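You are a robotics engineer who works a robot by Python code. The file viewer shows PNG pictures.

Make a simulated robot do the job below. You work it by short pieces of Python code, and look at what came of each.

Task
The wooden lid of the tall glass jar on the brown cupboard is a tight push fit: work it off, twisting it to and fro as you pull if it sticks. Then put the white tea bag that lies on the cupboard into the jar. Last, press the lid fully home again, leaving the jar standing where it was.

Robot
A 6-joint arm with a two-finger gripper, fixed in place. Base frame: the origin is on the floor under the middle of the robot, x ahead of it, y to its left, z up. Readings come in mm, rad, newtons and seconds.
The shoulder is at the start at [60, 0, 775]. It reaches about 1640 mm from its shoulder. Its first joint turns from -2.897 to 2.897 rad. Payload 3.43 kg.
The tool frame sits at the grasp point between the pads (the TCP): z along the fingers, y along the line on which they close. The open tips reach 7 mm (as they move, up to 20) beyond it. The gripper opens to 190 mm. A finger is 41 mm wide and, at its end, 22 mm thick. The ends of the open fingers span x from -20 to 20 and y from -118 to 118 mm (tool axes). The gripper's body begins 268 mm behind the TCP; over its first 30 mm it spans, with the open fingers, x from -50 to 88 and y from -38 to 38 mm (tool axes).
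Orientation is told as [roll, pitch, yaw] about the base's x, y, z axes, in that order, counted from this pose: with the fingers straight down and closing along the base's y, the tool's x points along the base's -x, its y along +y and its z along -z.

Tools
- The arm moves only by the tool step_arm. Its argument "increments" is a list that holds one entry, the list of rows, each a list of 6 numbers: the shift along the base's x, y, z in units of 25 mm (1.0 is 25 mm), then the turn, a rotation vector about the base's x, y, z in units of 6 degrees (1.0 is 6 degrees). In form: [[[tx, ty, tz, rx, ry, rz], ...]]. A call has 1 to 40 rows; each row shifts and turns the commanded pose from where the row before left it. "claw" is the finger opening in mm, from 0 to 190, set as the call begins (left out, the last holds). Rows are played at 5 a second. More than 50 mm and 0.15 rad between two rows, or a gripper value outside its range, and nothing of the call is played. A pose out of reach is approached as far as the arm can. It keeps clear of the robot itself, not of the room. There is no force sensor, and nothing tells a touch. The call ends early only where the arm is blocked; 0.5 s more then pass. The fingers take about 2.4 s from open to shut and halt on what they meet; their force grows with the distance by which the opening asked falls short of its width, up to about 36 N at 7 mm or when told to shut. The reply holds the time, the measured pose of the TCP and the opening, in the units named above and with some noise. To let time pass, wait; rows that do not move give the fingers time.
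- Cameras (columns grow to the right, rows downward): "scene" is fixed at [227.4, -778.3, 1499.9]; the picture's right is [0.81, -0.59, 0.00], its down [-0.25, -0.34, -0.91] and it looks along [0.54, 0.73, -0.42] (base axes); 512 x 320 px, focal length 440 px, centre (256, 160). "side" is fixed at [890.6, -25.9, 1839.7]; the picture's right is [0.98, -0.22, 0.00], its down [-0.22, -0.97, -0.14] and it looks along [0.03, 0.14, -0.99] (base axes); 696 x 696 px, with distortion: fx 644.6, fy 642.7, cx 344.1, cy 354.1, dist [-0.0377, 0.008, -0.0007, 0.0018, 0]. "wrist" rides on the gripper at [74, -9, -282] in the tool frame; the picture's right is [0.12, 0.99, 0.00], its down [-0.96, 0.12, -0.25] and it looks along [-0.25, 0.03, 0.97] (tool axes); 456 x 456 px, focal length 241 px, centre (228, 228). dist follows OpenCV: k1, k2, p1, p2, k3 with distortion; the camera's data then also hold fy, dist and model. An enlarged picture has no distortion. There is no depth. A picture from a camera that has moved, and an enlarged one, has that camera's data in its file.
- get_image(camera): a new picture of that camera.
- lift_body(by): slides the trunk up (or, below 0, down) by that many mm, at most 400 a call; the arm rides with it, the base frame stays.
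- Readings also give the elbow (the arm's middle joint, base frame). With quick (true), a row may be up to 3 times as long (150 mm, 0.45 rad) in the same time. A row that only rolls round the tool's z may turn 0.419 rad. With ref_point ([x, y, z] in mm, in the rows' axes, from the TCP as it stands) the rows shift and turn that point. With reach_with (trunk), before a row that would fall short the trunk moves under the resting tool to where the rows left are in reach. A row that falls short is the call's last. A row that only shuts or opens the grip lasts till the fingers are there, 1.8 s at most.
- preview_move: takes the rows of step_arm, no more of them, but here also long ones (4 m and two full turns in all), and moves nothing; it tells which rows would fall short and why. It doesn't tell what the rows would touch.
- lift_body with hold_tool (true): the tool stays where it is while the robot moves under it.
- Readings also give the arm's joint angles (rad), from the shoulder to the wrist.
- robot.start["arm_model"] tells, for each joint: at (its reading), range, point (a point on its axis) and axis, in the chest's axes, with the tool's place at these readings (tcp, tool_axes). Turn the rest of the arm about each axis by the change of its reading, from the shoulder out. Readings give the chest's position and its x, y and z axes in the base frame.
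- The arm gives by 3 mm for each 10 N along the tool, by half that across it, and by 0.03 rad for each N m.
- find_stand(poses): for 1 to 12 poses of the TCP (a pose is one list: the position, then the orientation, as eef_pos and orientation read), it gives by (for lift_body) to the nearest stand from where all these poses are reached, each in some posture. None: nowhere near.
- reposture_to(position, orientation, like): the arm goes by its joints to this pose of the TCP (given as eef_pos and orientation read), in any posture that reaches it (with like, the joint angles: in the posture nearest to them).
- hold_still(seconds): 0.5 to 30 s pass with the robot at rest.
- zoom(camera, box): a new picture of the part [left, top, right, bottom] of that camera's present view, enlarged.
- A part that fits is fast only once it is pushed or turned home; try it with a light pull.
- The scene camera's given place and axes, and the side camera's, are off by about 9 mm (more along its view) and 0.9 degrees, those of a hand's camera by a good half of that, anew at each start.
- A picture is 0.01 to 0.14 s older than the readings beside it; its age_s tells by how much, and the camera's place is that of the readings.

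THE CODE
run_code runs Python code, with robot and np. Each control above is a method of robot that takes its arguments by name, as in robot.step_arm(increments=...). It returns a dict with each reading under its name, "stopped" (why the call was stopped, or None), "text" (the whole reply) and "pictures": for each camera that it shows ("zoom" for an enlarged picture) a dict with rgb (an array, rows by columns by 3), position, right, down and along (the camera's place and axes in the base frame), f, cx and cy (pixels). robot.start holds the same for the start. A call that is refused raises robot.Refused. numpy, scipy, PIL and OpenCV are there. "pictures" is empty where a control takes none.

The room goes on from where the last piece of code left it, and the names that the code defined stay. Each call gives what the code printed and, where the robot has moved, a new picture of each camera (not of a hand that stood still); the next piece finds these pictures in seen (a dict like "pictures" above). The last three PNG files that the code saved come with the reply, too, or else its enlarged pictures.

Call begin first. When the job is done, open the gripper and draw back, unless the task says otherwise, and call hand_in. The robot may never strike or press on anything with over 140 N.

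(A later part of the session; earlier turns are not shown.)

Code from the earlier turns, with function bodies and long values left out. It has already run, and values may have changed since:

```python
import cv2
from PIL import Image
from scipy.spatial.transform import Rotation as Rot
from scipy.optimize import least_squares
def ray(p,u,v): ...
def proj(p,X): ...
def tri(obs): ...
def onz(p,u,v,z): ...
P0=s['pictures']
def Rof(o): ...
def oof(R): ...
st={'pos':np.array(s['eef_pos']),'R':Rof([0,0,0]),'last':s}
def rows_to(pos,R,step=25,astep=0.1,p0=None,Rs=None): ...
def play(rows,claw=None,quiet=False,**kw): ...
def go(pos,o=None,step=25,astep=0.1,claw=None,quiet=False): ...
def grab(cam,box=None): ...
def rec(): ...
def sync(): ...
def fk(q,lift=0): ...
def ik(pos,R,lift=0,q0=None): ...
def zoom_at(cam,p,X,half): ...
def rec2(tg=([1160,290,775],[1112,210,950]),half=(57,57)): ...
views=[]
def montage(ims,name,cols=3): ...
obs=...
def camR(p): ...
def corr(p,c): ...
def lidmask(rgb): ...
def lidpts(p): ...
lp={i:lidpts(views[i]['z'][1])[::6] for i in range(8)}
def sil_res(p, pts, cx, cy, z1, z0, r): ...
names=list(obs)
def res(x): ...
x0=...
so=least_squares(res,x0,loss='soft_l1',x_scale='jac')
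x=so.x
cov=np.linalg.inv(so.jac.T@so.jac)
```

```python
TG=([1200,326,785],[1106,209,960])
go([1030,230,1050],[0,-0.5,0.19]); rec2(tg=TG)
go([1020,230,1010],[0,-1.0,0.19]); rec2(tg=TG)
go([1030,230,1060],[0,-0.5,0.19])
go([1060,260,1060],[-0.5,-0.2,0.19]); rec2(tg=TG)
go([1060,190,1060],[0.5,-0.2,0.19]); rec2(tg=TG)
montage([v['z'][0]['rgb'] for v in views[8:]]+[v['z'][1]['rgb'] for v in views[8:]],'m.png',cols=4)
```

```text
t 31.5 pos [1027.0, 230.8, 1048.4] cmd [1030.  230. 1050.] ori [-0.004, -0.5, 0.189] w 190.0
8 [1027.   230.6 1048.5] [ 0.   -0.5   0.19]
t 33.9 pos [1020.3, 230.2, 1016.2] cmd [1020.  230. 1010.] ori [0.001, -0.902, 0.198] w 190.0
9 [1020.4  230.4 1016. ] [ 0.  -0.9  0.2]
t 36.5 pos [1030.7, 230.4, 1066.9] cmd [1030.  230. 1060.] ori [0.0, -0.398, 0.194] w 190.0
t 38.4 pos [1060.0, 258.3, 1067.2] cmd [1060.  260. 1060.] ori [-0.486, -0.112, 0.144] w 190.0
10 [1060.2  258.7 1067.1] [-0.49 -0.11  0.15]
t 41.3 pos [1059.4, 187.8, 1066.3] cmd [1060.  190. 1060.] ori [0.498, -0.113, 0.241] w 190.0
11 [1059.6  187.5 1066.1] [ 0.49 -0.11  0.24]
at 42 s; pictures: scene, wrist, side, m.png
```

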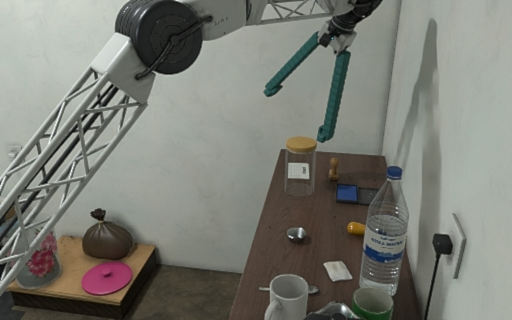

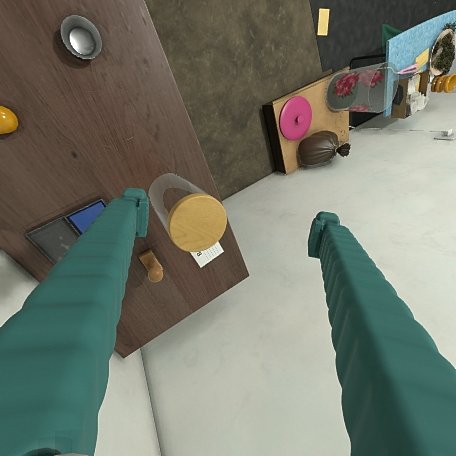

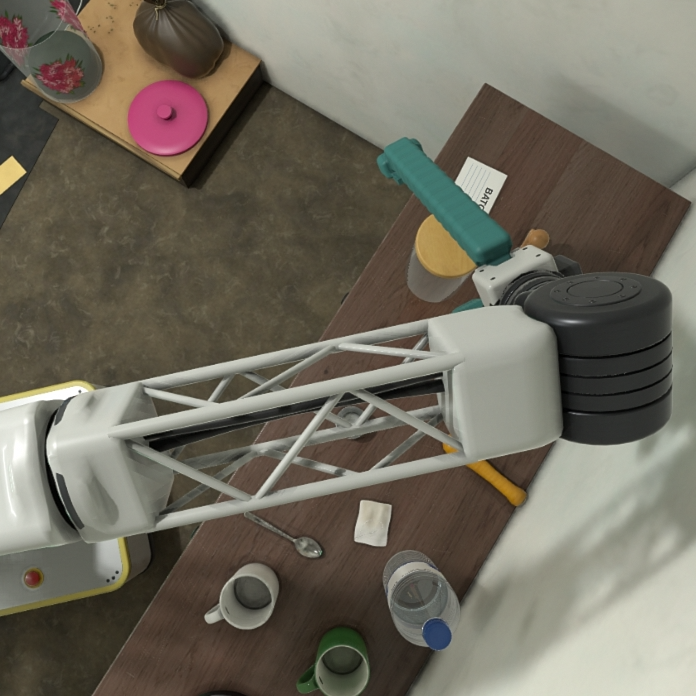

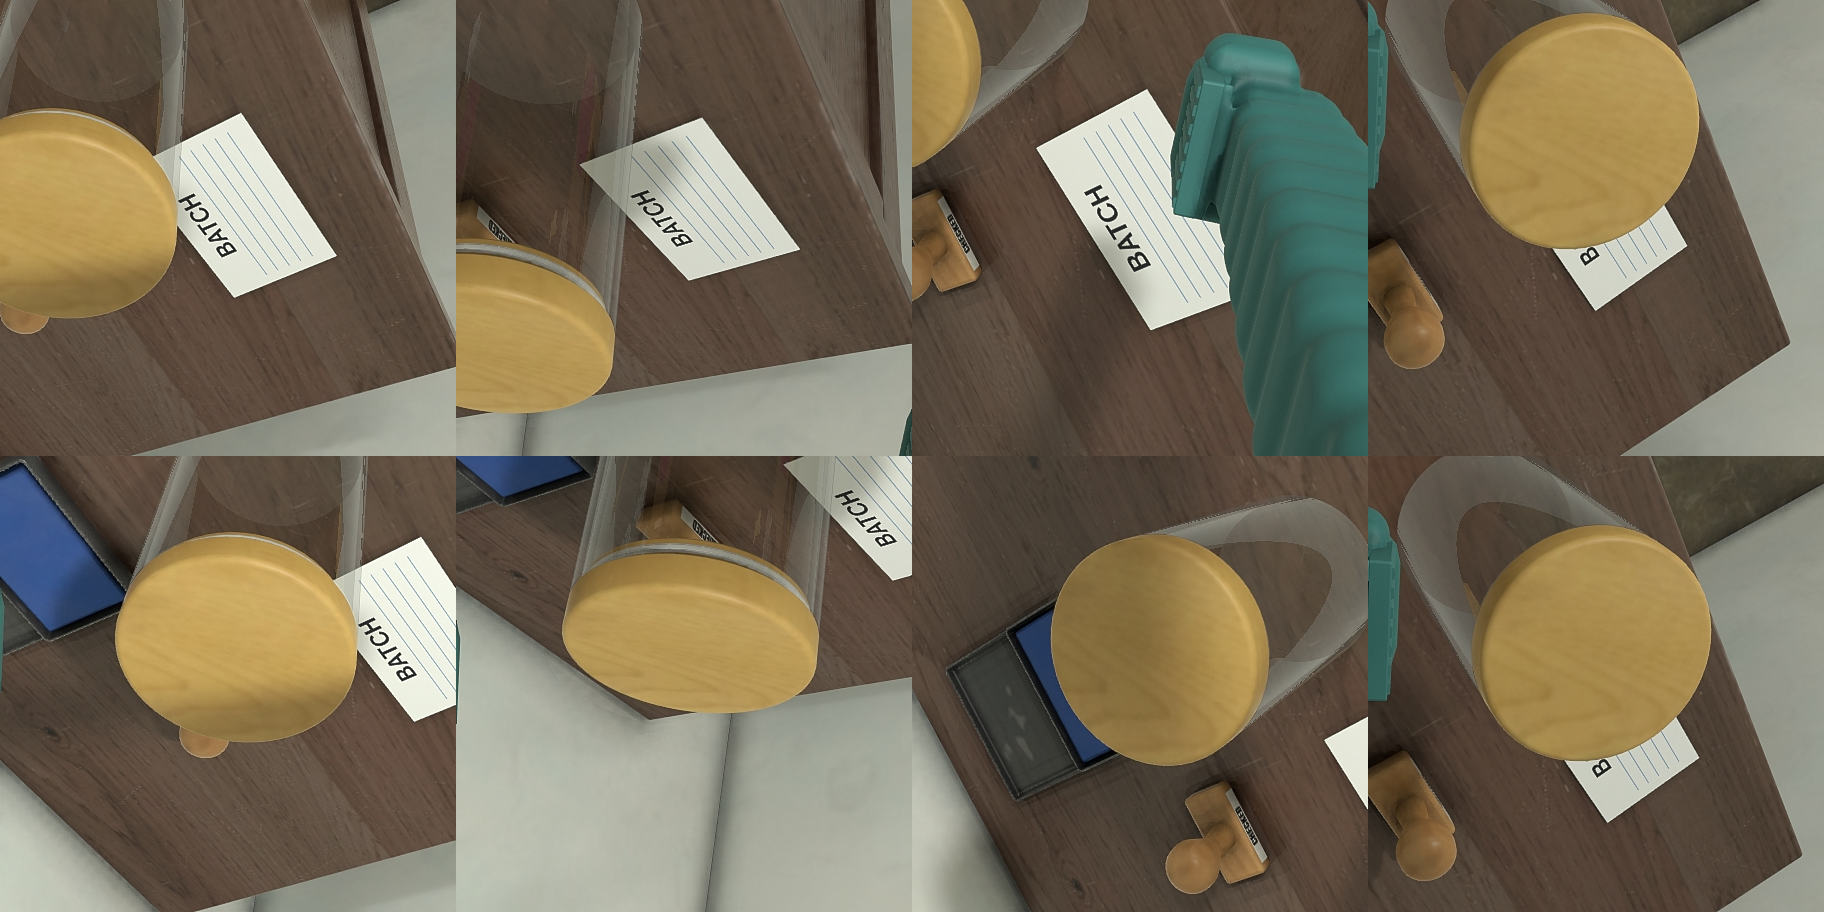

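```python
sync()
obs['TL']+=[(8,234,297),(9,232,280),(10,239,330),(11,228,310)]
obs['BL']+=[(8,336,256),(9,344,249),(11,319,245)]
obs['BR']+=[(8,241,113),(9,246,118),(10,235,89)]
obs['TR']+=[(9,124,165),(10,125,148)]
NV=12
lp={i:lidpts(views[i]['z'][1])[::6] for i in range(NV)}
def res(x):
    c=x[:6]; zt=x[6]; cx,cy,z1,z0,r=x[7:12]; out=[]; pv=x[20:].reshape(NV,6)
    def cam(i,k): return corr(corr(views[i]['z'][k],c),pv[i])
    for j,n in enumerate(names):
        X=np.r_[x[12+2*j:14+2*j],zt]
        for i,u,v in obs[n]: out+=list((proj(cam(i,0),X)[0]-[u+.5,v+.5])/0.7)
    for i in lp:
        if len(lp[i]): out+=list(sil_res(cam(i,1),lp[i],cx,cy,z1,z0,r)/1.0)
    out+=list(c[:3]/5)+list(c[3:]/0.009)+list((pv/[.3,.3,.3,.001,.001,.001]).ravel())
    return np.array(out)
x0=np.r_[x[:20],np.zeros(NV*6)]
for it in range(3):
    so=least_squares(res,x0,loss='soft_l1',x_scale='jac'); x=so.x; x0=x
    for i in lp:
        e=sil_res(corr(corr(views[i]['z'][1],x[:6]),x[20+6*i:26+6*i]),lp[i],*x[7:12]); lp[i]=lp[i][np.abs(e)<[3,1.5,1.0][it]]
    print('cam',x[:3],x[3:6]*1000,'table',x[6],'lid',x[7:12], [len(lp[i]) for i in lp])
n=2*sum(len(o) for o in obs.values()); print(so.fun[:n]); print(np.std(so.fun[n:-78]))
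cov=np.linalg.inv(so.jac.T@so.jac); print(np.sqrt(np.diag(cov))[:12]); print(x[20:].reshape(NV,6)*[1,1,1,1e3,1e3,1e3])
print(x[12:20]); CW=x[:6].copy()
```

```text
cam [-0.74  8.5   6.79] [-3.55 -4.9  -6.27] table 785.1895726737497 lid [1104.13  209.37  960.33  946.51   49.02] [102, 63, 136, 132, 143, 136, 97, 50, 102, 103, 106, 112]
cam [-0.5   8.15  5.81] [-4.29 -5.61 -5.61] table 784.0756139306808 lid [1104.32  209.39  959.6   945.99   49.21] [99, 63, 136, 132, 141, 136, 96, 50, 100, 103, 106, 112]
cam [-0.49  8.11  5.84] [-4.35 -5.65 -5.61] table 784.0487450456812 lid [1104.31  209.39  959.54  945.97   49.21] [99, 63, 136, 132, 137, 136, 96, 50, 100, 103, 105, 112]
[ 0.28  0.83 -0.09 -0.18  0.32  0.12  0.13  0.73  0.9  -0.46 -1.19 -0.33  0.3   0.47  0.85  0.92  0.09 -0.28 -1.59  0.17 -0.06  0.04  0.41 -0.91
  0.54  0.25 -0.29 -0.85 -0.1  -1.12  0.15 -0.5  -1.23  0.78 -0.7   0.26  0.45 -0.7   0.24 -0.4  -0.15  0.14 -0.2  -0.47  0.27  0.19  0.4  -1.13
 -0.32  0.04 -0.54  0.02 -0.13  0.11 -0.35  0.4  -0.08  0.53 -0.24  1.    0.51 -0.05 -0.66 -0.45 -0.42 -0.28]
0.26583322792080566
[0.34 0.38 0.83 0.   0.   0.   0.99 0.27 0.22 0.65 0.58 0.11]
[[-0.24 -0.05 -0.11  0.03 -0.96  0.23]
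 [ 0.24 -0.09  0.07  1.45  2.47 -0.25]
 [-0.13 -0.1   0.06  0.08 -0.08 -0.16]
 [-0.15  0.07  0.06 -0.46 -0.81 -0.14]
 [ 0.07 -0.12  0.1   0.45  0.6   0.47]
 [-0.71  0.07 -0.11  0.12 -0.87 -0.37]
 [ 0.13  0.11 -0.01  0.14  0.06 -0.07]
 [ 0.03  0.03 -0.05 -0.4   0.27  0.01]
 [-0.22  0.04 -0.03 -0.2  -0.97 -0.22]
 [ 0.11 -0.19  0.04  0.33  0.    0.27]
 [ 0.13  0.13  0.07 -0.3   0.42 -0.11]
 [ 0.74  0.1  -0.06 -0.97  0.63  0.32]]
[1270.81  351.7  1212.62  400.23 1131.17  303.21 1189.29  254.59]
at 42 s; pictures: none, as the robot has not moved
```

```python
LID=np.array([1104.3,209.4]); ZT=784.0; YAW=0.845
def play(rows,claw=None,quiet=False,**kw):
    r=None
    for i in range(0,len(rows),40):
        ch=[[float(x) for x in q] for q in rows[i:i+40]]
        k=dict(kw)
        if claw is not None: k['claw']=claw
        r=robot.step_arm(increments=[ch],**k)
        for q in ch:
            st['pos']=st['pos']+np.array(q[:3])*25
            st['R']=Rot.from_rotvec(np.radians(np.array(q[3:])*6)).as_matrix()@st['R']
        st['last']=r
        if r['stopped'] or 'out of reach' in r['text'] or 'short' in r['text']:
            print('PROBLEM',r['text']); sync(); raise RuntimeError('move problem')
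    if not quiet: print('t',r['clock'],'pos',r['eef_pos'],'cmd',st['pos'],'ori',r['orientation'],'w',r['width'])
    return r
go([1060,200,1050],[0,0,0.5])
go([*LID,1015],[0,0,YAW],claw=98)
r=robot.hold_still(seconds=1.0); st['last']=r; print(r['text'])
a=grab('scene',[260,95,345,180]); b=grab('wrist',[150,140,310,300])
Image.fromarray(cv2.resize(a['rgb'],None,fx=2,fy=2,interpolation=cv2.INTER_CUBIC)).save('a.png'); Image.fromarray(b['rgb']).save('b.png')
```

```text
t 43.5 pos [1060.8, 201.7, 1051.9] cmd [1060.  200. 1050.] ori [0.003, 0.0, 0.502] w 190.0
t 45.2 pos [1105.7, 209.7, 1016.8] cmd [1104.3  209.4 1015. ] ori [-0.002, -0.001, 0.847] w 98.0
clock: 46.2
eef_pos: [1105.8, 209.8, 1017.2]
orientation: [-0.002, -0.001, 0.847]
width: 97.4
joint angles: [-0.199, 0.874, 0.0, 0.496, -0.002, 1.772, -0.651]
elbow: [621.0, 110.8, 1281.6]
trunk travel left (down, up): [-240.0, 0.0]
chest position: [0.1, -0.1, 864.3]
chest axes: [[1.0, 0.0, -0.0002], [0.0, 1.0, -0.0001], [0.0002, 0.0001, 1.0]]
at 46 s; pictures: scene, wrist, side, a.png, b.png
```

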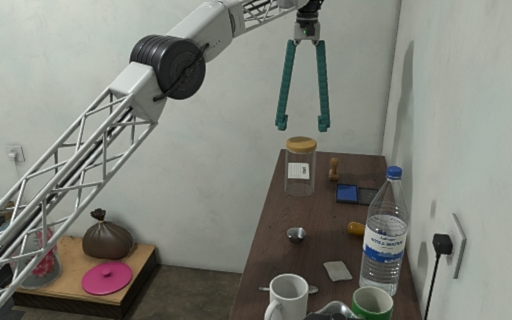

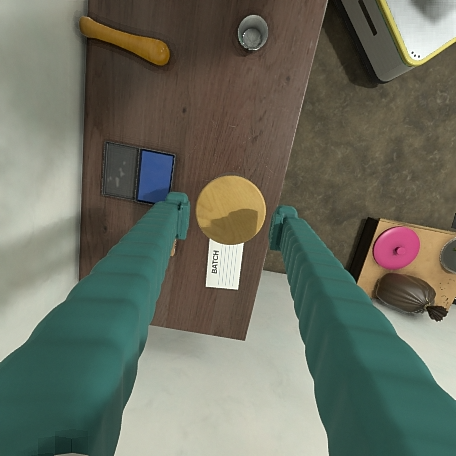

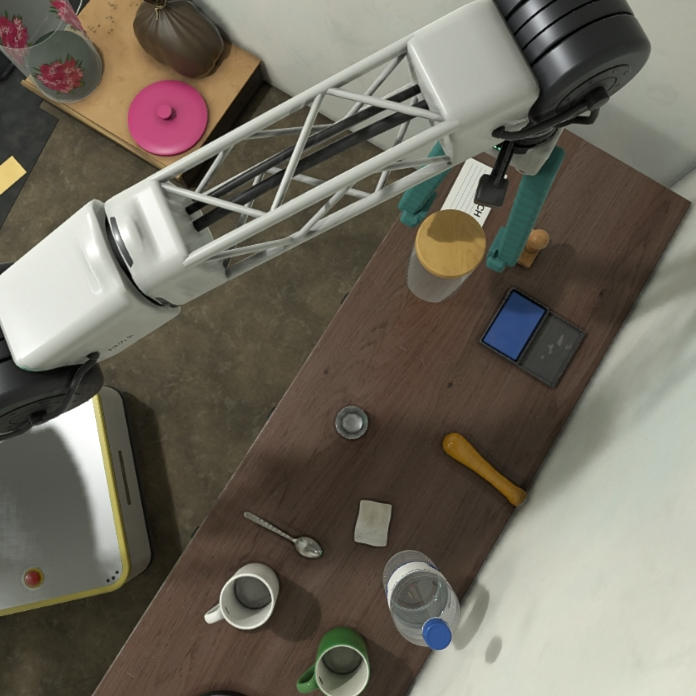

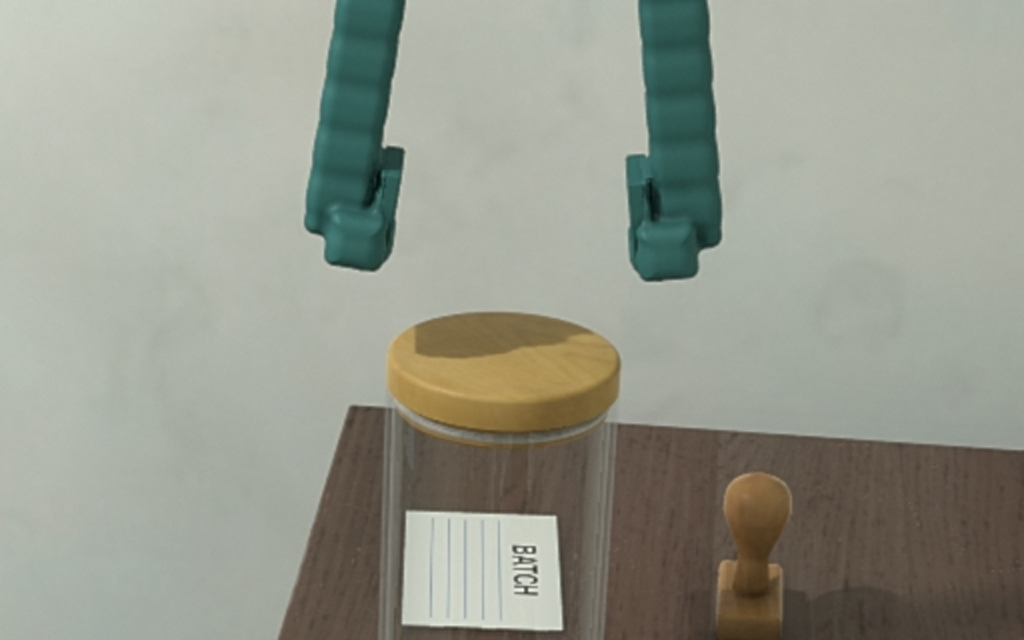

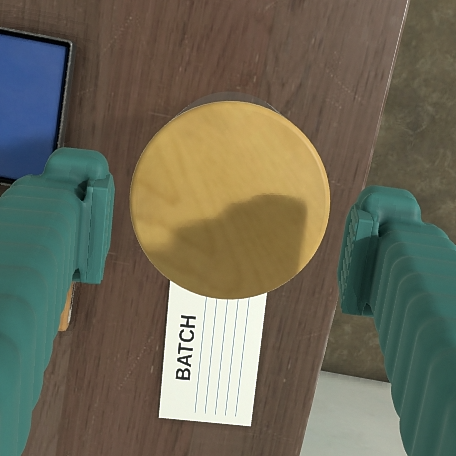

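```python
CARD={n:np.r_[x[12+2*j:14+2*j],ZT] for j,n in enumerate(names)}
LIDM=x[7:12].copy()
def wc(p): return corr(p,CW)
# extra points from wrist views
def W(i): return wc(views[i]['wrist'])
print('corner1',tri([(wc(views[11]['z'][0]),422,343),(wc(views[11]['z'][1]),434,399),(wc(P0['wrist']),257,349),(wc(seen['wrist']),245,340)]))
zb=wc(views[7]['z'][2])
print('bag', [onz(zb,u,v,ZT+3) for u,v in [(195,141),(305,200),(268,281)]])
cs={'TL':(556,516),'TR':(563,630),'BL':(406,511),'BR':(401,625)}
alp=lidpts(a)[::4]
sc0=P0['scene']
extra=[(onz(wc(views[11]['z'][0]),422,343,ZT),(351/2,405/2))]
def rs(c):
    p=corr(a,c); out=[]
    for n in cs: out+=list((proj(p,CARD[n])[0]-np.array(cs[n])/2-0.25)/0.7)
    for X,uv in extra: out+=list((proj(p,X)[0]-uv)/1.5)
    out+=list(sil_res(p,alp,*LIDM)/1.5)
    out+=list(c[:3]/9)+list(c[3:]/0.015)
    return np.array(out)
so=least_squares(rs,np.zeros(6),loss='soft_l1',x_scale='jac'); CS=so.x; print(CS[:3],CS[3:]*1000,so.fun[:10],np.median(np.abs(so.fun[10:-6])))
def sc(p): return corr(p,CS)
def draw(p,pts,name,scale=2,lines=()):
    im=cv2.resize(p['rgb'],None,fx=scale,fy=scale,interpolation=cv2.INTER_CUBIC).copy()
    for X in pts:
        u,v=proj(p,X)[0]*scale; cv2.circle(im,(int(u),int(v)),2,(255,0,0),-1)
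    for L in lines:
        uv=(proj(p,np.array(L))*scale).astype(np.int32); cv2.polylines(im,[uv],False,(255,255,0),1)
    if name: Image.fromarray(im).save(name)
    return im
def tool(X,r=None):
    r=st['last'] if r is None else r
    return np.array(r['eef_pos'])+np.atleast_2d(X)@Rof(r['orientation']).T
def circ(c,z,r): 
    t=np.linspace(0,2*np.pi,60); return np.c_[c[0]+r*np.cos(t),c[1]+r*np.sin(t),np.full(60,z)]
w=97.4/2
Ls=[tool([[-20,sg*w,16.5],[20,sg*w,16.5],[20,sg*w,-16],[-20,sg*w,-16],[-20,sg*w,16.5]]) for sg in (1,-1)]
draw(sc(a),[],'a.png',3,Ls+[circ(LID,946,49.2)]); draw(wc(b),[],'b.png',2,Ls+[circ(LID,960,49.2)]);
```

```text
corner1 (array([1278.14,  529.05,  777.79]), [1.1, 1.1, 2.0, 1.5])
bag [array([ 874.17, -188.98,  787.  ]), array([ 897.51, -129.57,  787.  ]), array([ 943.73, -146.75,  787.  ])]
[ -4.89   6.67 -23.23] [  7.79 -12.99  -2.74] [-1.49  1.02 -1.29 -1.42  0.54  1.49  1.72 -1.51  0.65  1.53] 0.266992981966915
at 46 s; pictures: a.png, b.png
```

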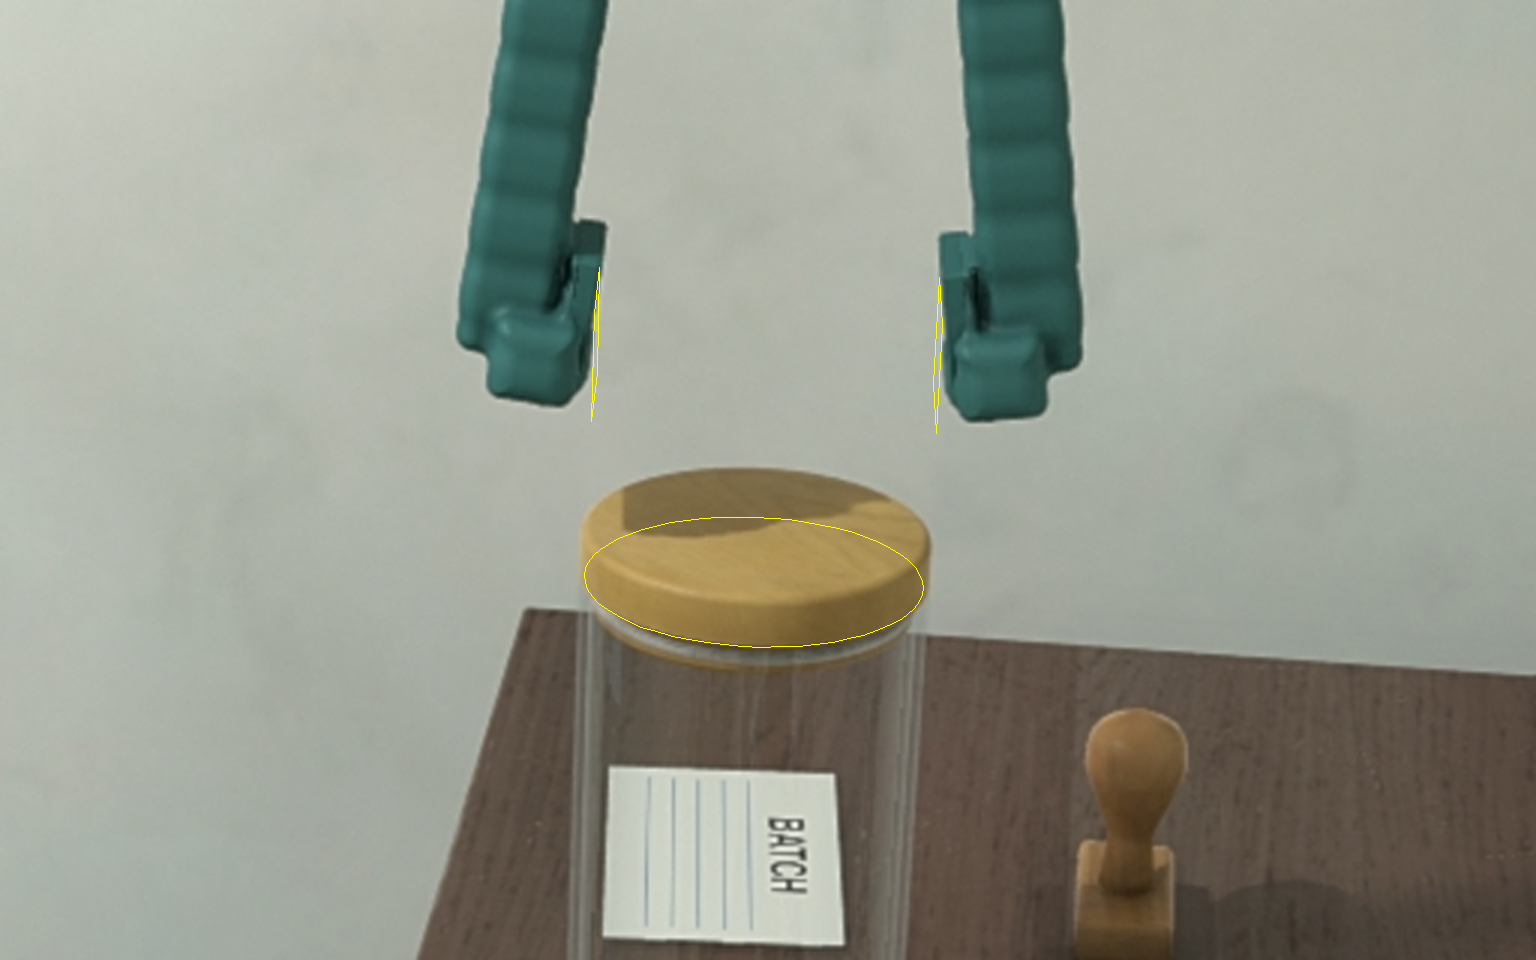

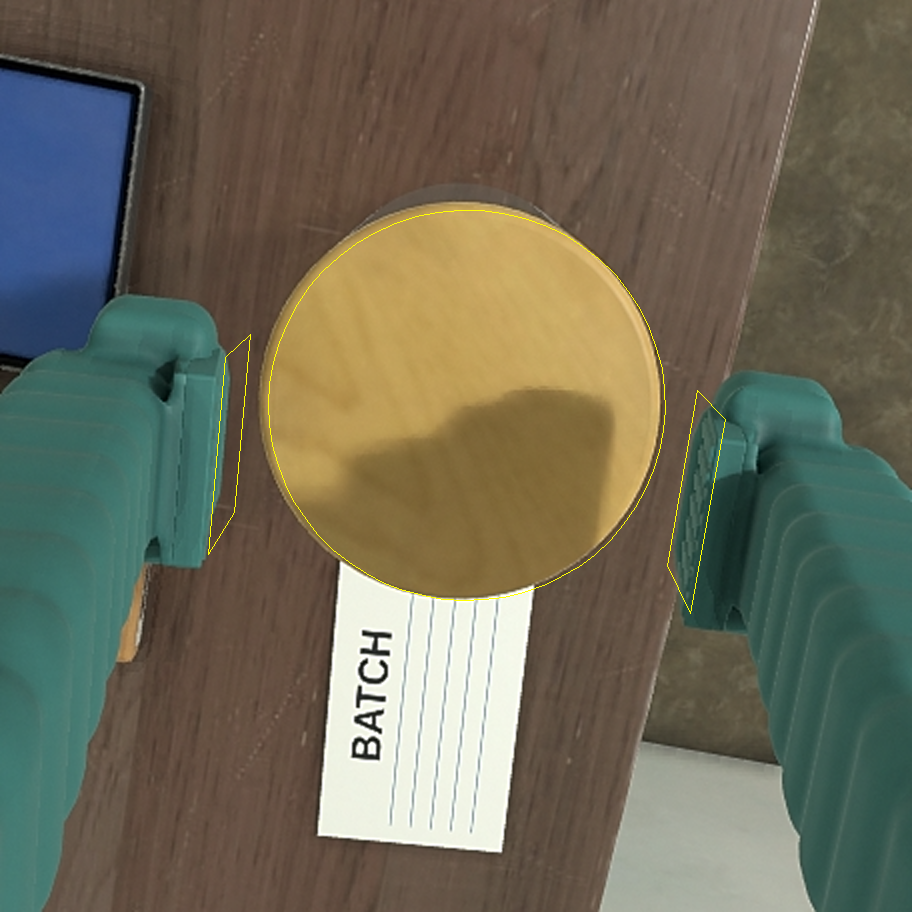

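```python
def fine(pos,o=None,n=2,tol=0.5):
    # correct the commanded pose until the measured one is at pos
    for k in range(n):
        r=st['last']; e=np.array(pos,float)-np.array(r['eef_pos'])
        rv=np.zeros(3) if o is None else Rot.from_matrix(Rof(o)@Rof(r['orientation']).T).as_rotvec()
        if np.linalg.norm(e)<tol and np.linalg.norm(rv)<0.003: break
        play([list(e/25)+list(np.degrees(rv)/6),[0]*6],quiet=True)
    r=st['last']; st['pos']=np.array(pos,float)
    if o is not None: st['R']=Rof(o)
    print('fine',r['eef_pos'],r['orientation'],r['width'])
play([[0]*6],claw=122)
go([*LID,975],[0,0,YAW],step=10)
fine([*LID,975],[0,0,YAW])
go([*LID,963],[0,0,YAW],step=6,claw=112)
fine([*LID,963],[0,0,YAW])
def look(n=''):
    a=grab('scene',[258,118,344,172]); b=grab('wrist',[160,150,310,300])
    Image.fromarray(cv2.resize(a['rgb'],None,fx=2,fy=2,interpolation=cv2.INTER_CUBIC)).save('a%s.png'%n)
    Image.fromarray(cv2.resize(b['rgb'],None,fx=2,fy=2,interpolation=cv2.INTER_CUBIC)).save('b%s.png'%n)
    return a,b
a,b=look()
```

```text
t 46.9 pos [1106.0, 209.9, 1016.9] cmd [1104.3  209.4 1015. ] ori [-0.002, -0.001, 0.847] w 121.6
t 48.2 pos [1104.4, 210.0, 975.6] cmd [1104.3  209.4  975. ] ori [-0.002, -0.001, 0.847] w 121.6
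fine [1102.5, 209.4, 976.3] [-0.002, 0.001, 0.84] 121.6
t 50.5 pos [1103.1, 210.4, 963.5] cmd [1104.3  209.4  963. ] ori [-0.002, 0.001, 0.84] w 111.3
fine [1104.5, 209.1, 962.6] [0.0, 0.0, 0.847] 111.3
at 52 s; pictures: scene, wrist, side, a.png, b.png
```

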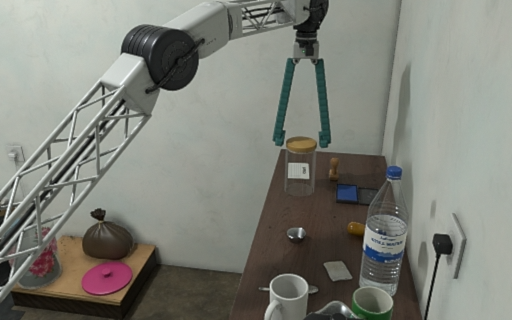

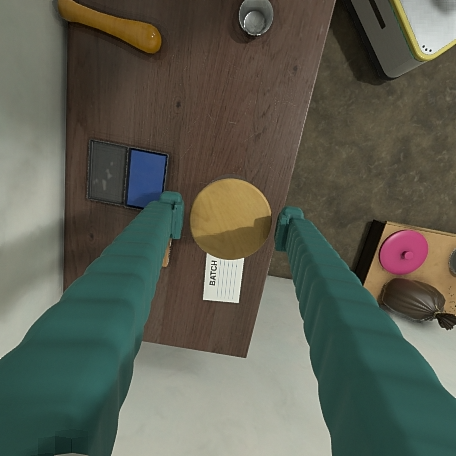

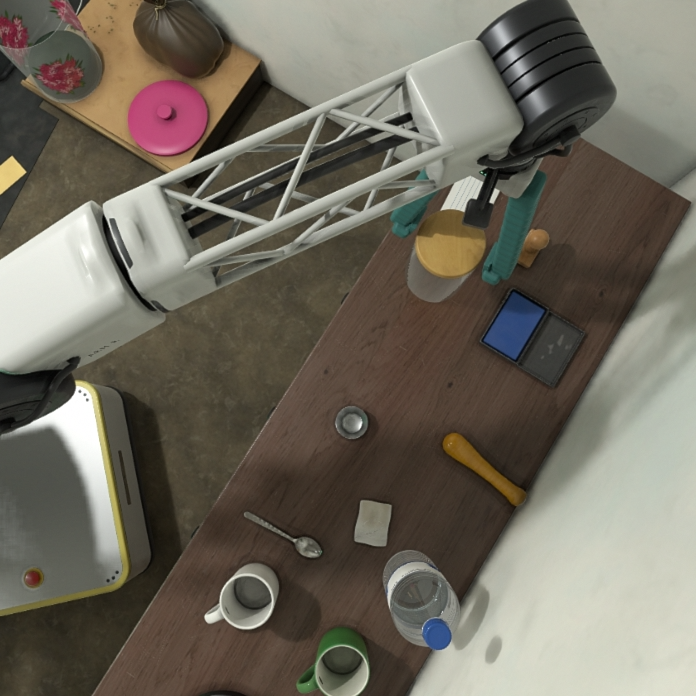

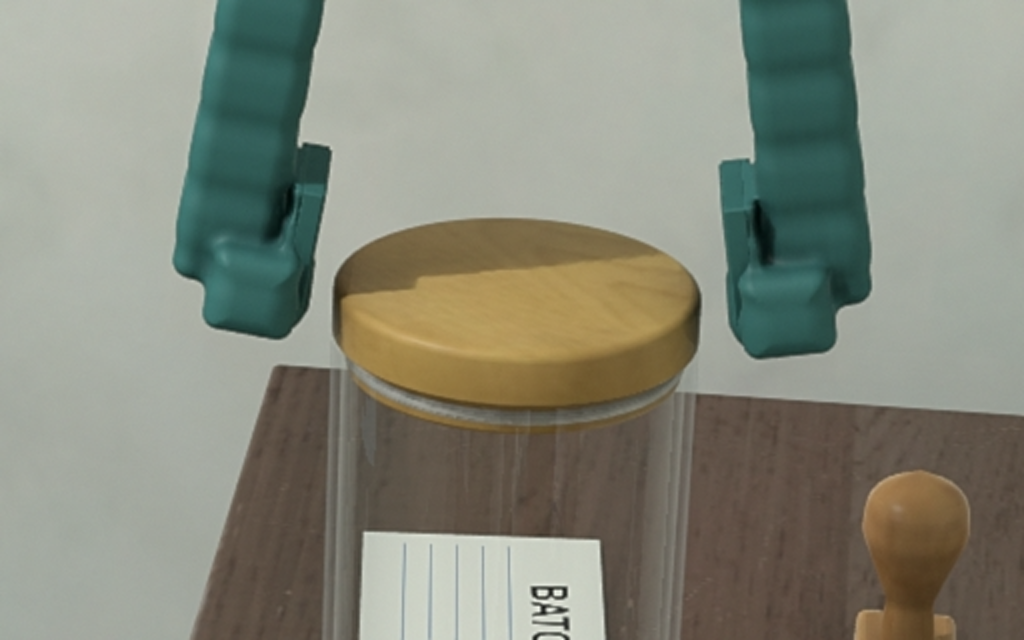

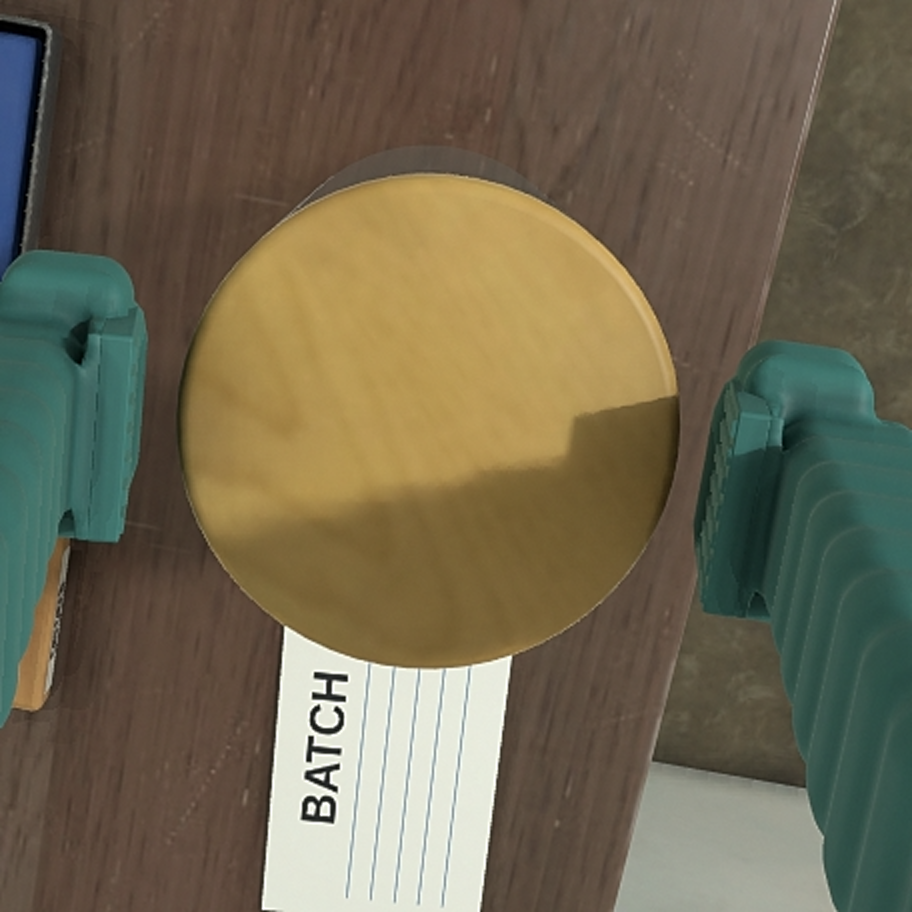

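```python
def fitlid(p,z1,z0,c0,r=None):
    pts=lidpts(p)[::3]
    if r is None: f=lambda v: sil_res(p,pts,v[0],v[1],z1,z0,v[2]); v0=[*c0,49.2]
    else: f=lambda v: sil_res(p,pts,v[0],v[1],z1+v[2],z0+v[2],r); v0=[*c0,0]
    so=least_squares(f,v0,loss='cauchy',f_scale=0.4); return so.x,np.median(np.abs(so.fun))
print(fitlid(wc(b),959.5,946,LID), fitlid(wc(b),959.5,946,LID,49.2))
ytool=Rof([0,0,YAW])[:,1]
G=np.r_[LID+1.2*ytool[:2],956.5]
go(G,step=3); fine(G,[0,0,YAW])
a,b=look()
print(fitlid(wc(b),959.5,946,LID), fitlid(wc(b),959.5,946,LID,49.2))
```

```text
(array([1105.21,  208.86,   49.11]), np.float64(0.18782151734624009)) (array([1105.28,  208.96,   -0.53]), np.float64(0.18858671058801946))
t 52.6 pos [1103.9, 209.3, 957.1] cmd [1103.4  210.2  956.5] ori [0.0, 0.002, 0.847] w 111.3
fine [1102.9, 210.6, 956.9] [-0.003, 0.001, 0.84] 111.3
(array([1103.66,  209.54,   48.8 ]), np.float64(0.1684281162801895)) (array([1103.97,  209.96,   -2.23]), np.float64(0.17099061761918222))
at 54 s; pictures: scene, wrist, side, a.png, b.png
```

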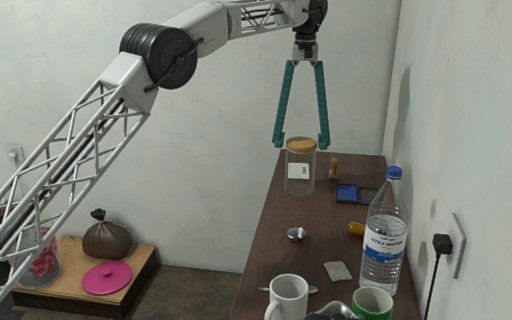

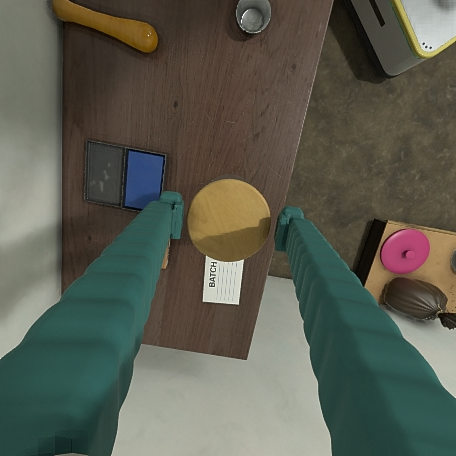

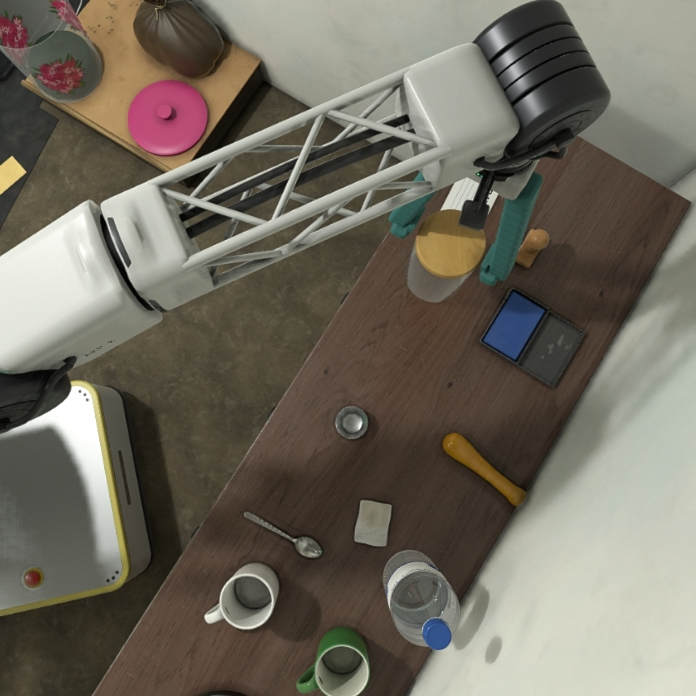

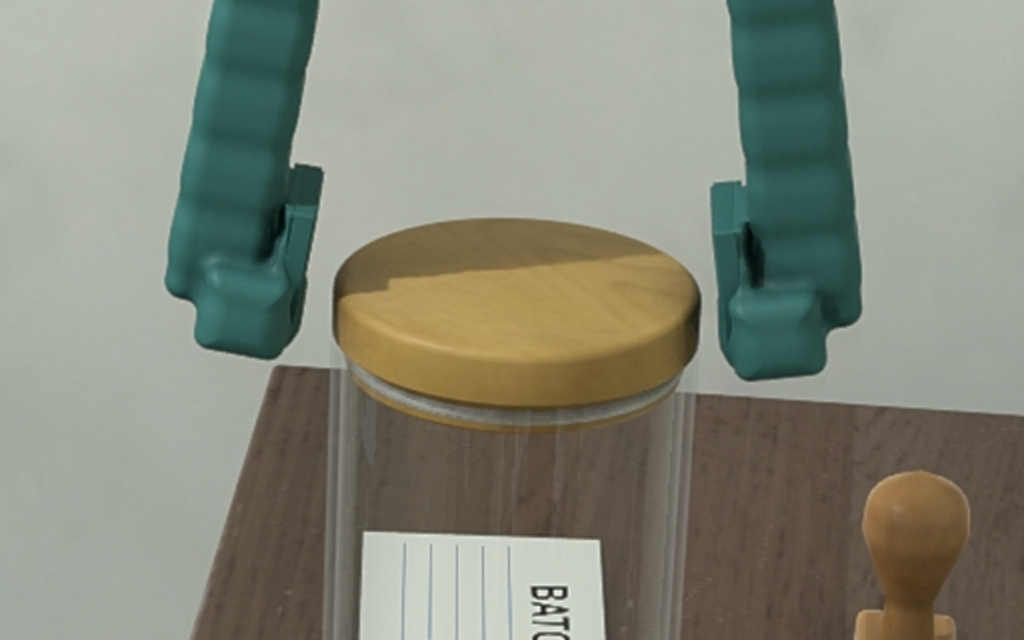

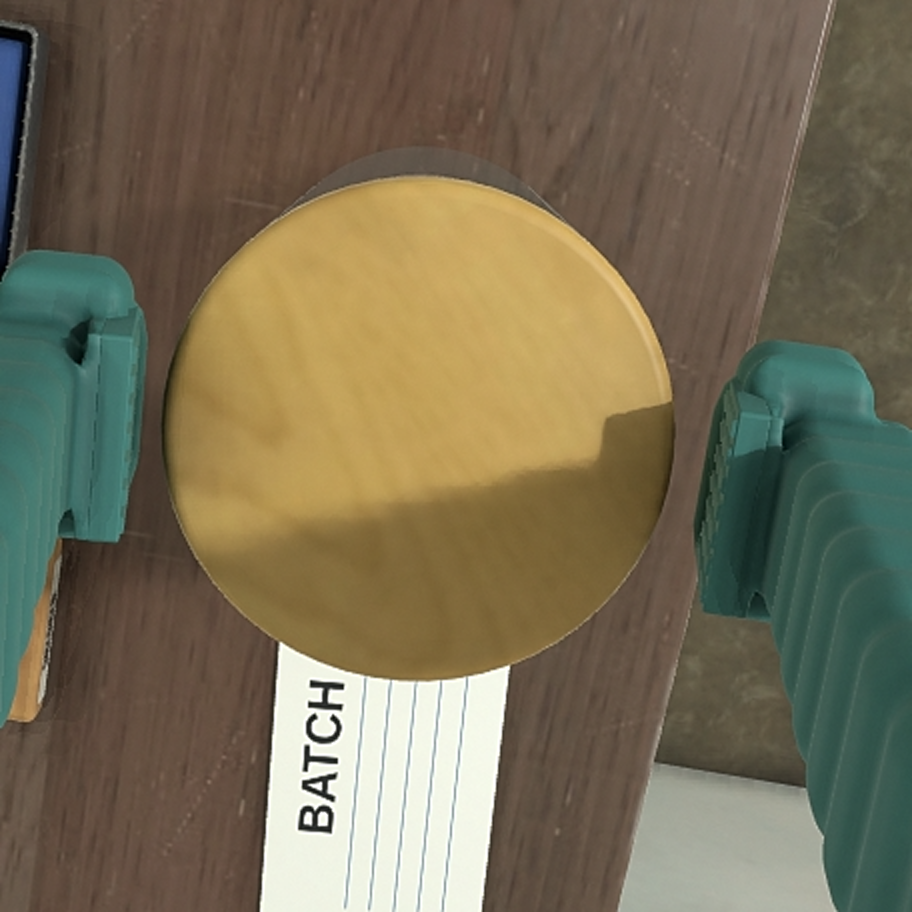

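```python
G=np.r_[LID,957.0]
go(G,[0,0,YAW-0.9],claw=116,astep=0.1)
a1,b1=look('1')
r1=st['last']
def pads(w,r=None,tip=16.5): return [tool([[-20,sg*w/2,tip],[20,sg*w/2,tip],[20,sg*w/2,-20],[-20,sg*w/2,-20],[-20,sg*w/2,tip]],r) for sg in (1,-1)]
draw(sc(a1),[],'a2.png',3,pads(116)+[circ(LID,946,49.2)]);
```

```text
t 55.9 pos [1104.4, 209.2, 957.8] cmd [1104.3  209.4  957. ] ori [-0.002, -0.006, -0.064] w 115.7
at 56 s; pictures: scene, wrist, side, a1.png, b1.png, a2.png
```

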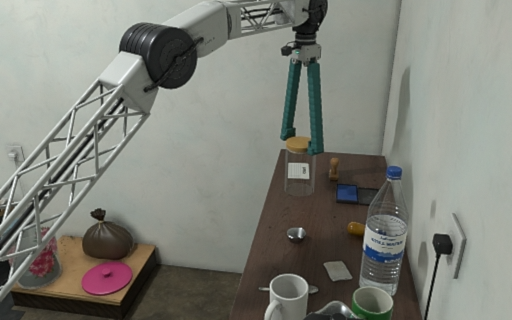

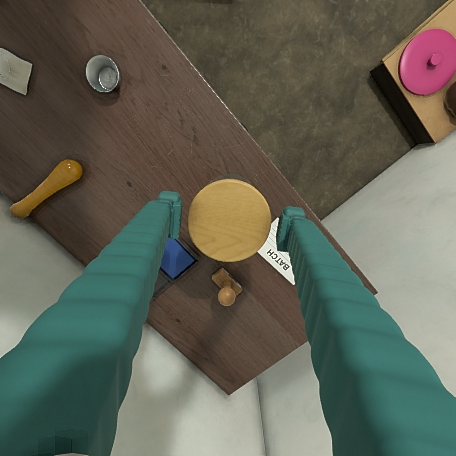

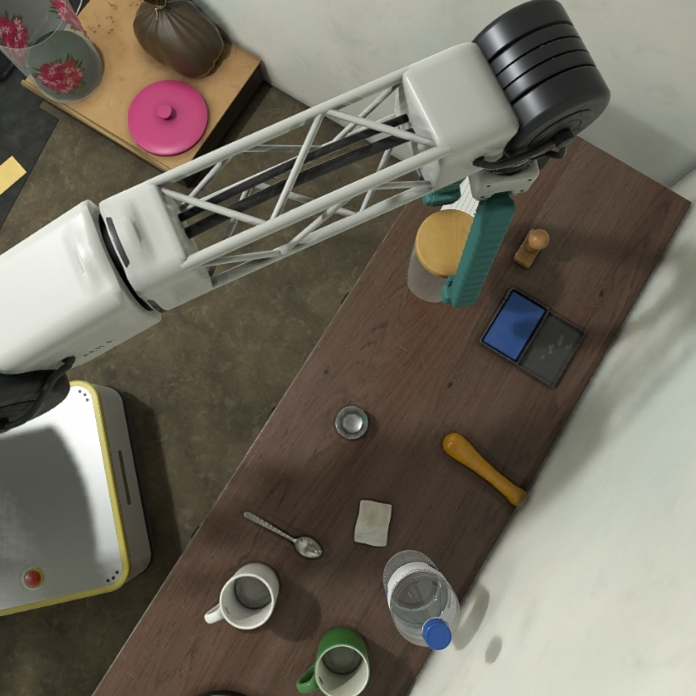

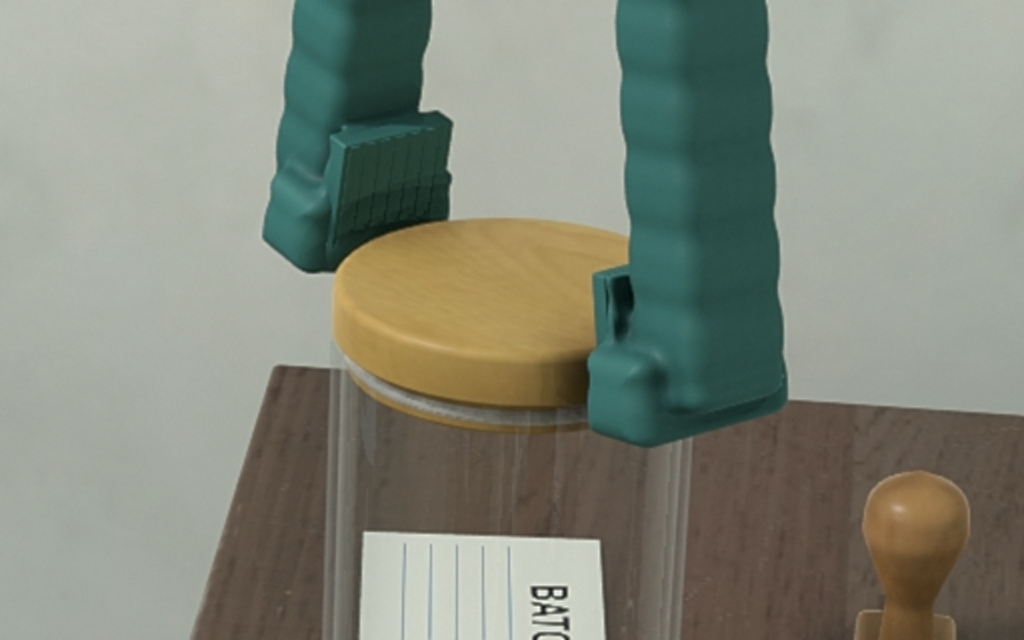

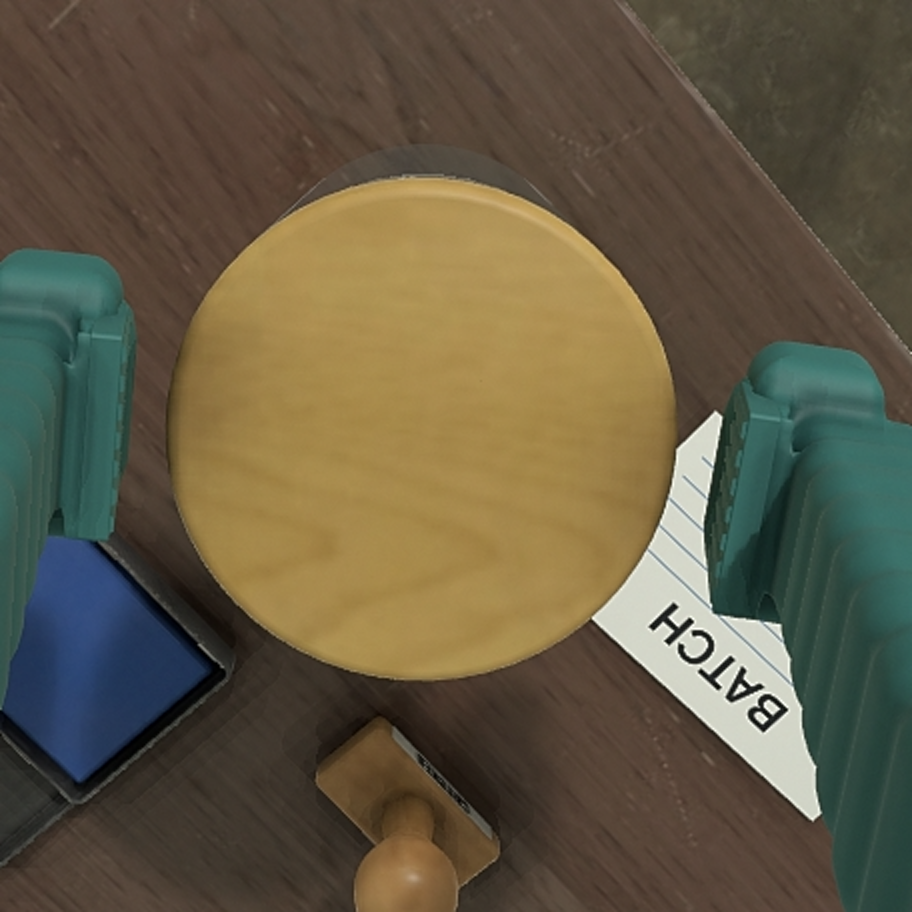

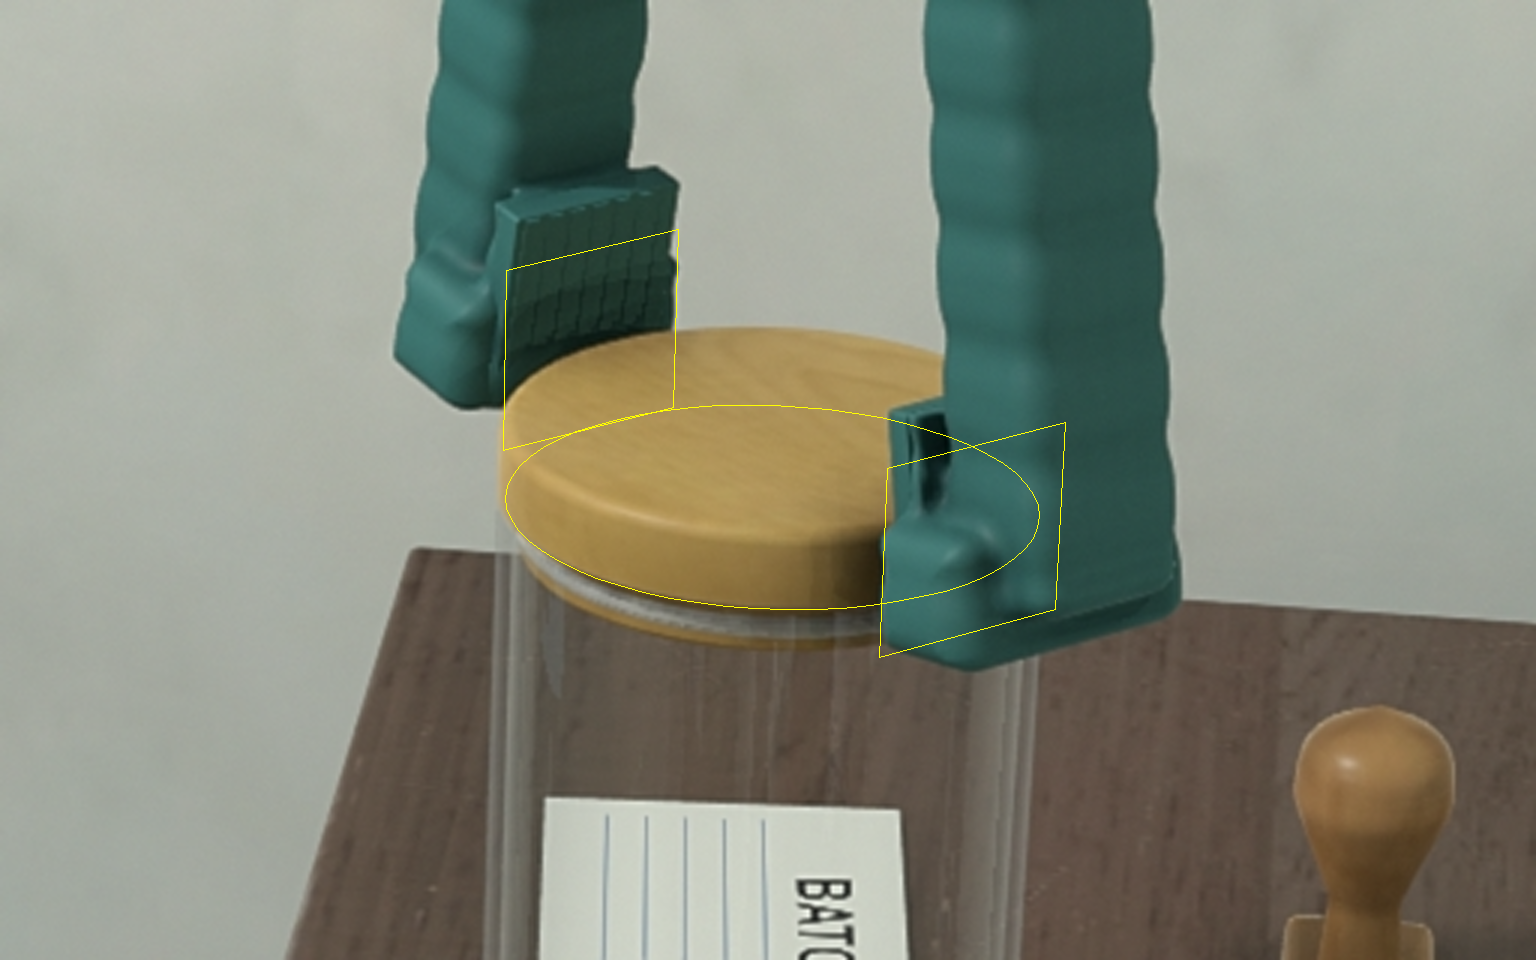

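```python
go(G,[0,0,YAW],astep=0.1); fine(G,[0,0,YAW])
def jarpic(n=''):
    a=grab('scene',[232,120,368,205]); 
    Image.fromarray(cv2.resize(a['rgb'],None,fx=2,fy=2,interpolation=cv2.INTER_CUBIC)).save('j%s.png'%n); return a
j0=grab('scene',[232,120,368,205]); s0=grab('side',[390,190,510,310])
play([[0]*6]*2,claw=103)
play([[0]*6]*2,claw=97)
play([[0]*6]*3,claw=85)
a,b=look(); Gm=dict(st['last'])
```

```text
t 58.2 pos [1102.6, 211.2, 958.8] cmd [1104.3  209.4  957. ] ori [-0.002, -0.004, 0.842] w 115.7
fine [1103.9, 210.1, 956.6] [0.005, 0.005, 0.849] 115.7
t 60.3 pos [1104.2, 210.2, 956.1] cmd [1104.3  209.4  957. ] ori [0.005, 0.005, 0.849] w 102.7
t 61.3 pos [1104.6, 209.4, 956.3] cmd [1104.3  209.4  957. ] ori [0.005, 0.005, 0.849] w 99.9
t 62.5 pos [1104.7, 209.4, 956.3] cmd [1104.3  209.4  957. ] ori [0.005, 0.005, 0.849] w 99.9
at 63 s; pictures: scene, wrist, side, a.png, b.png
```

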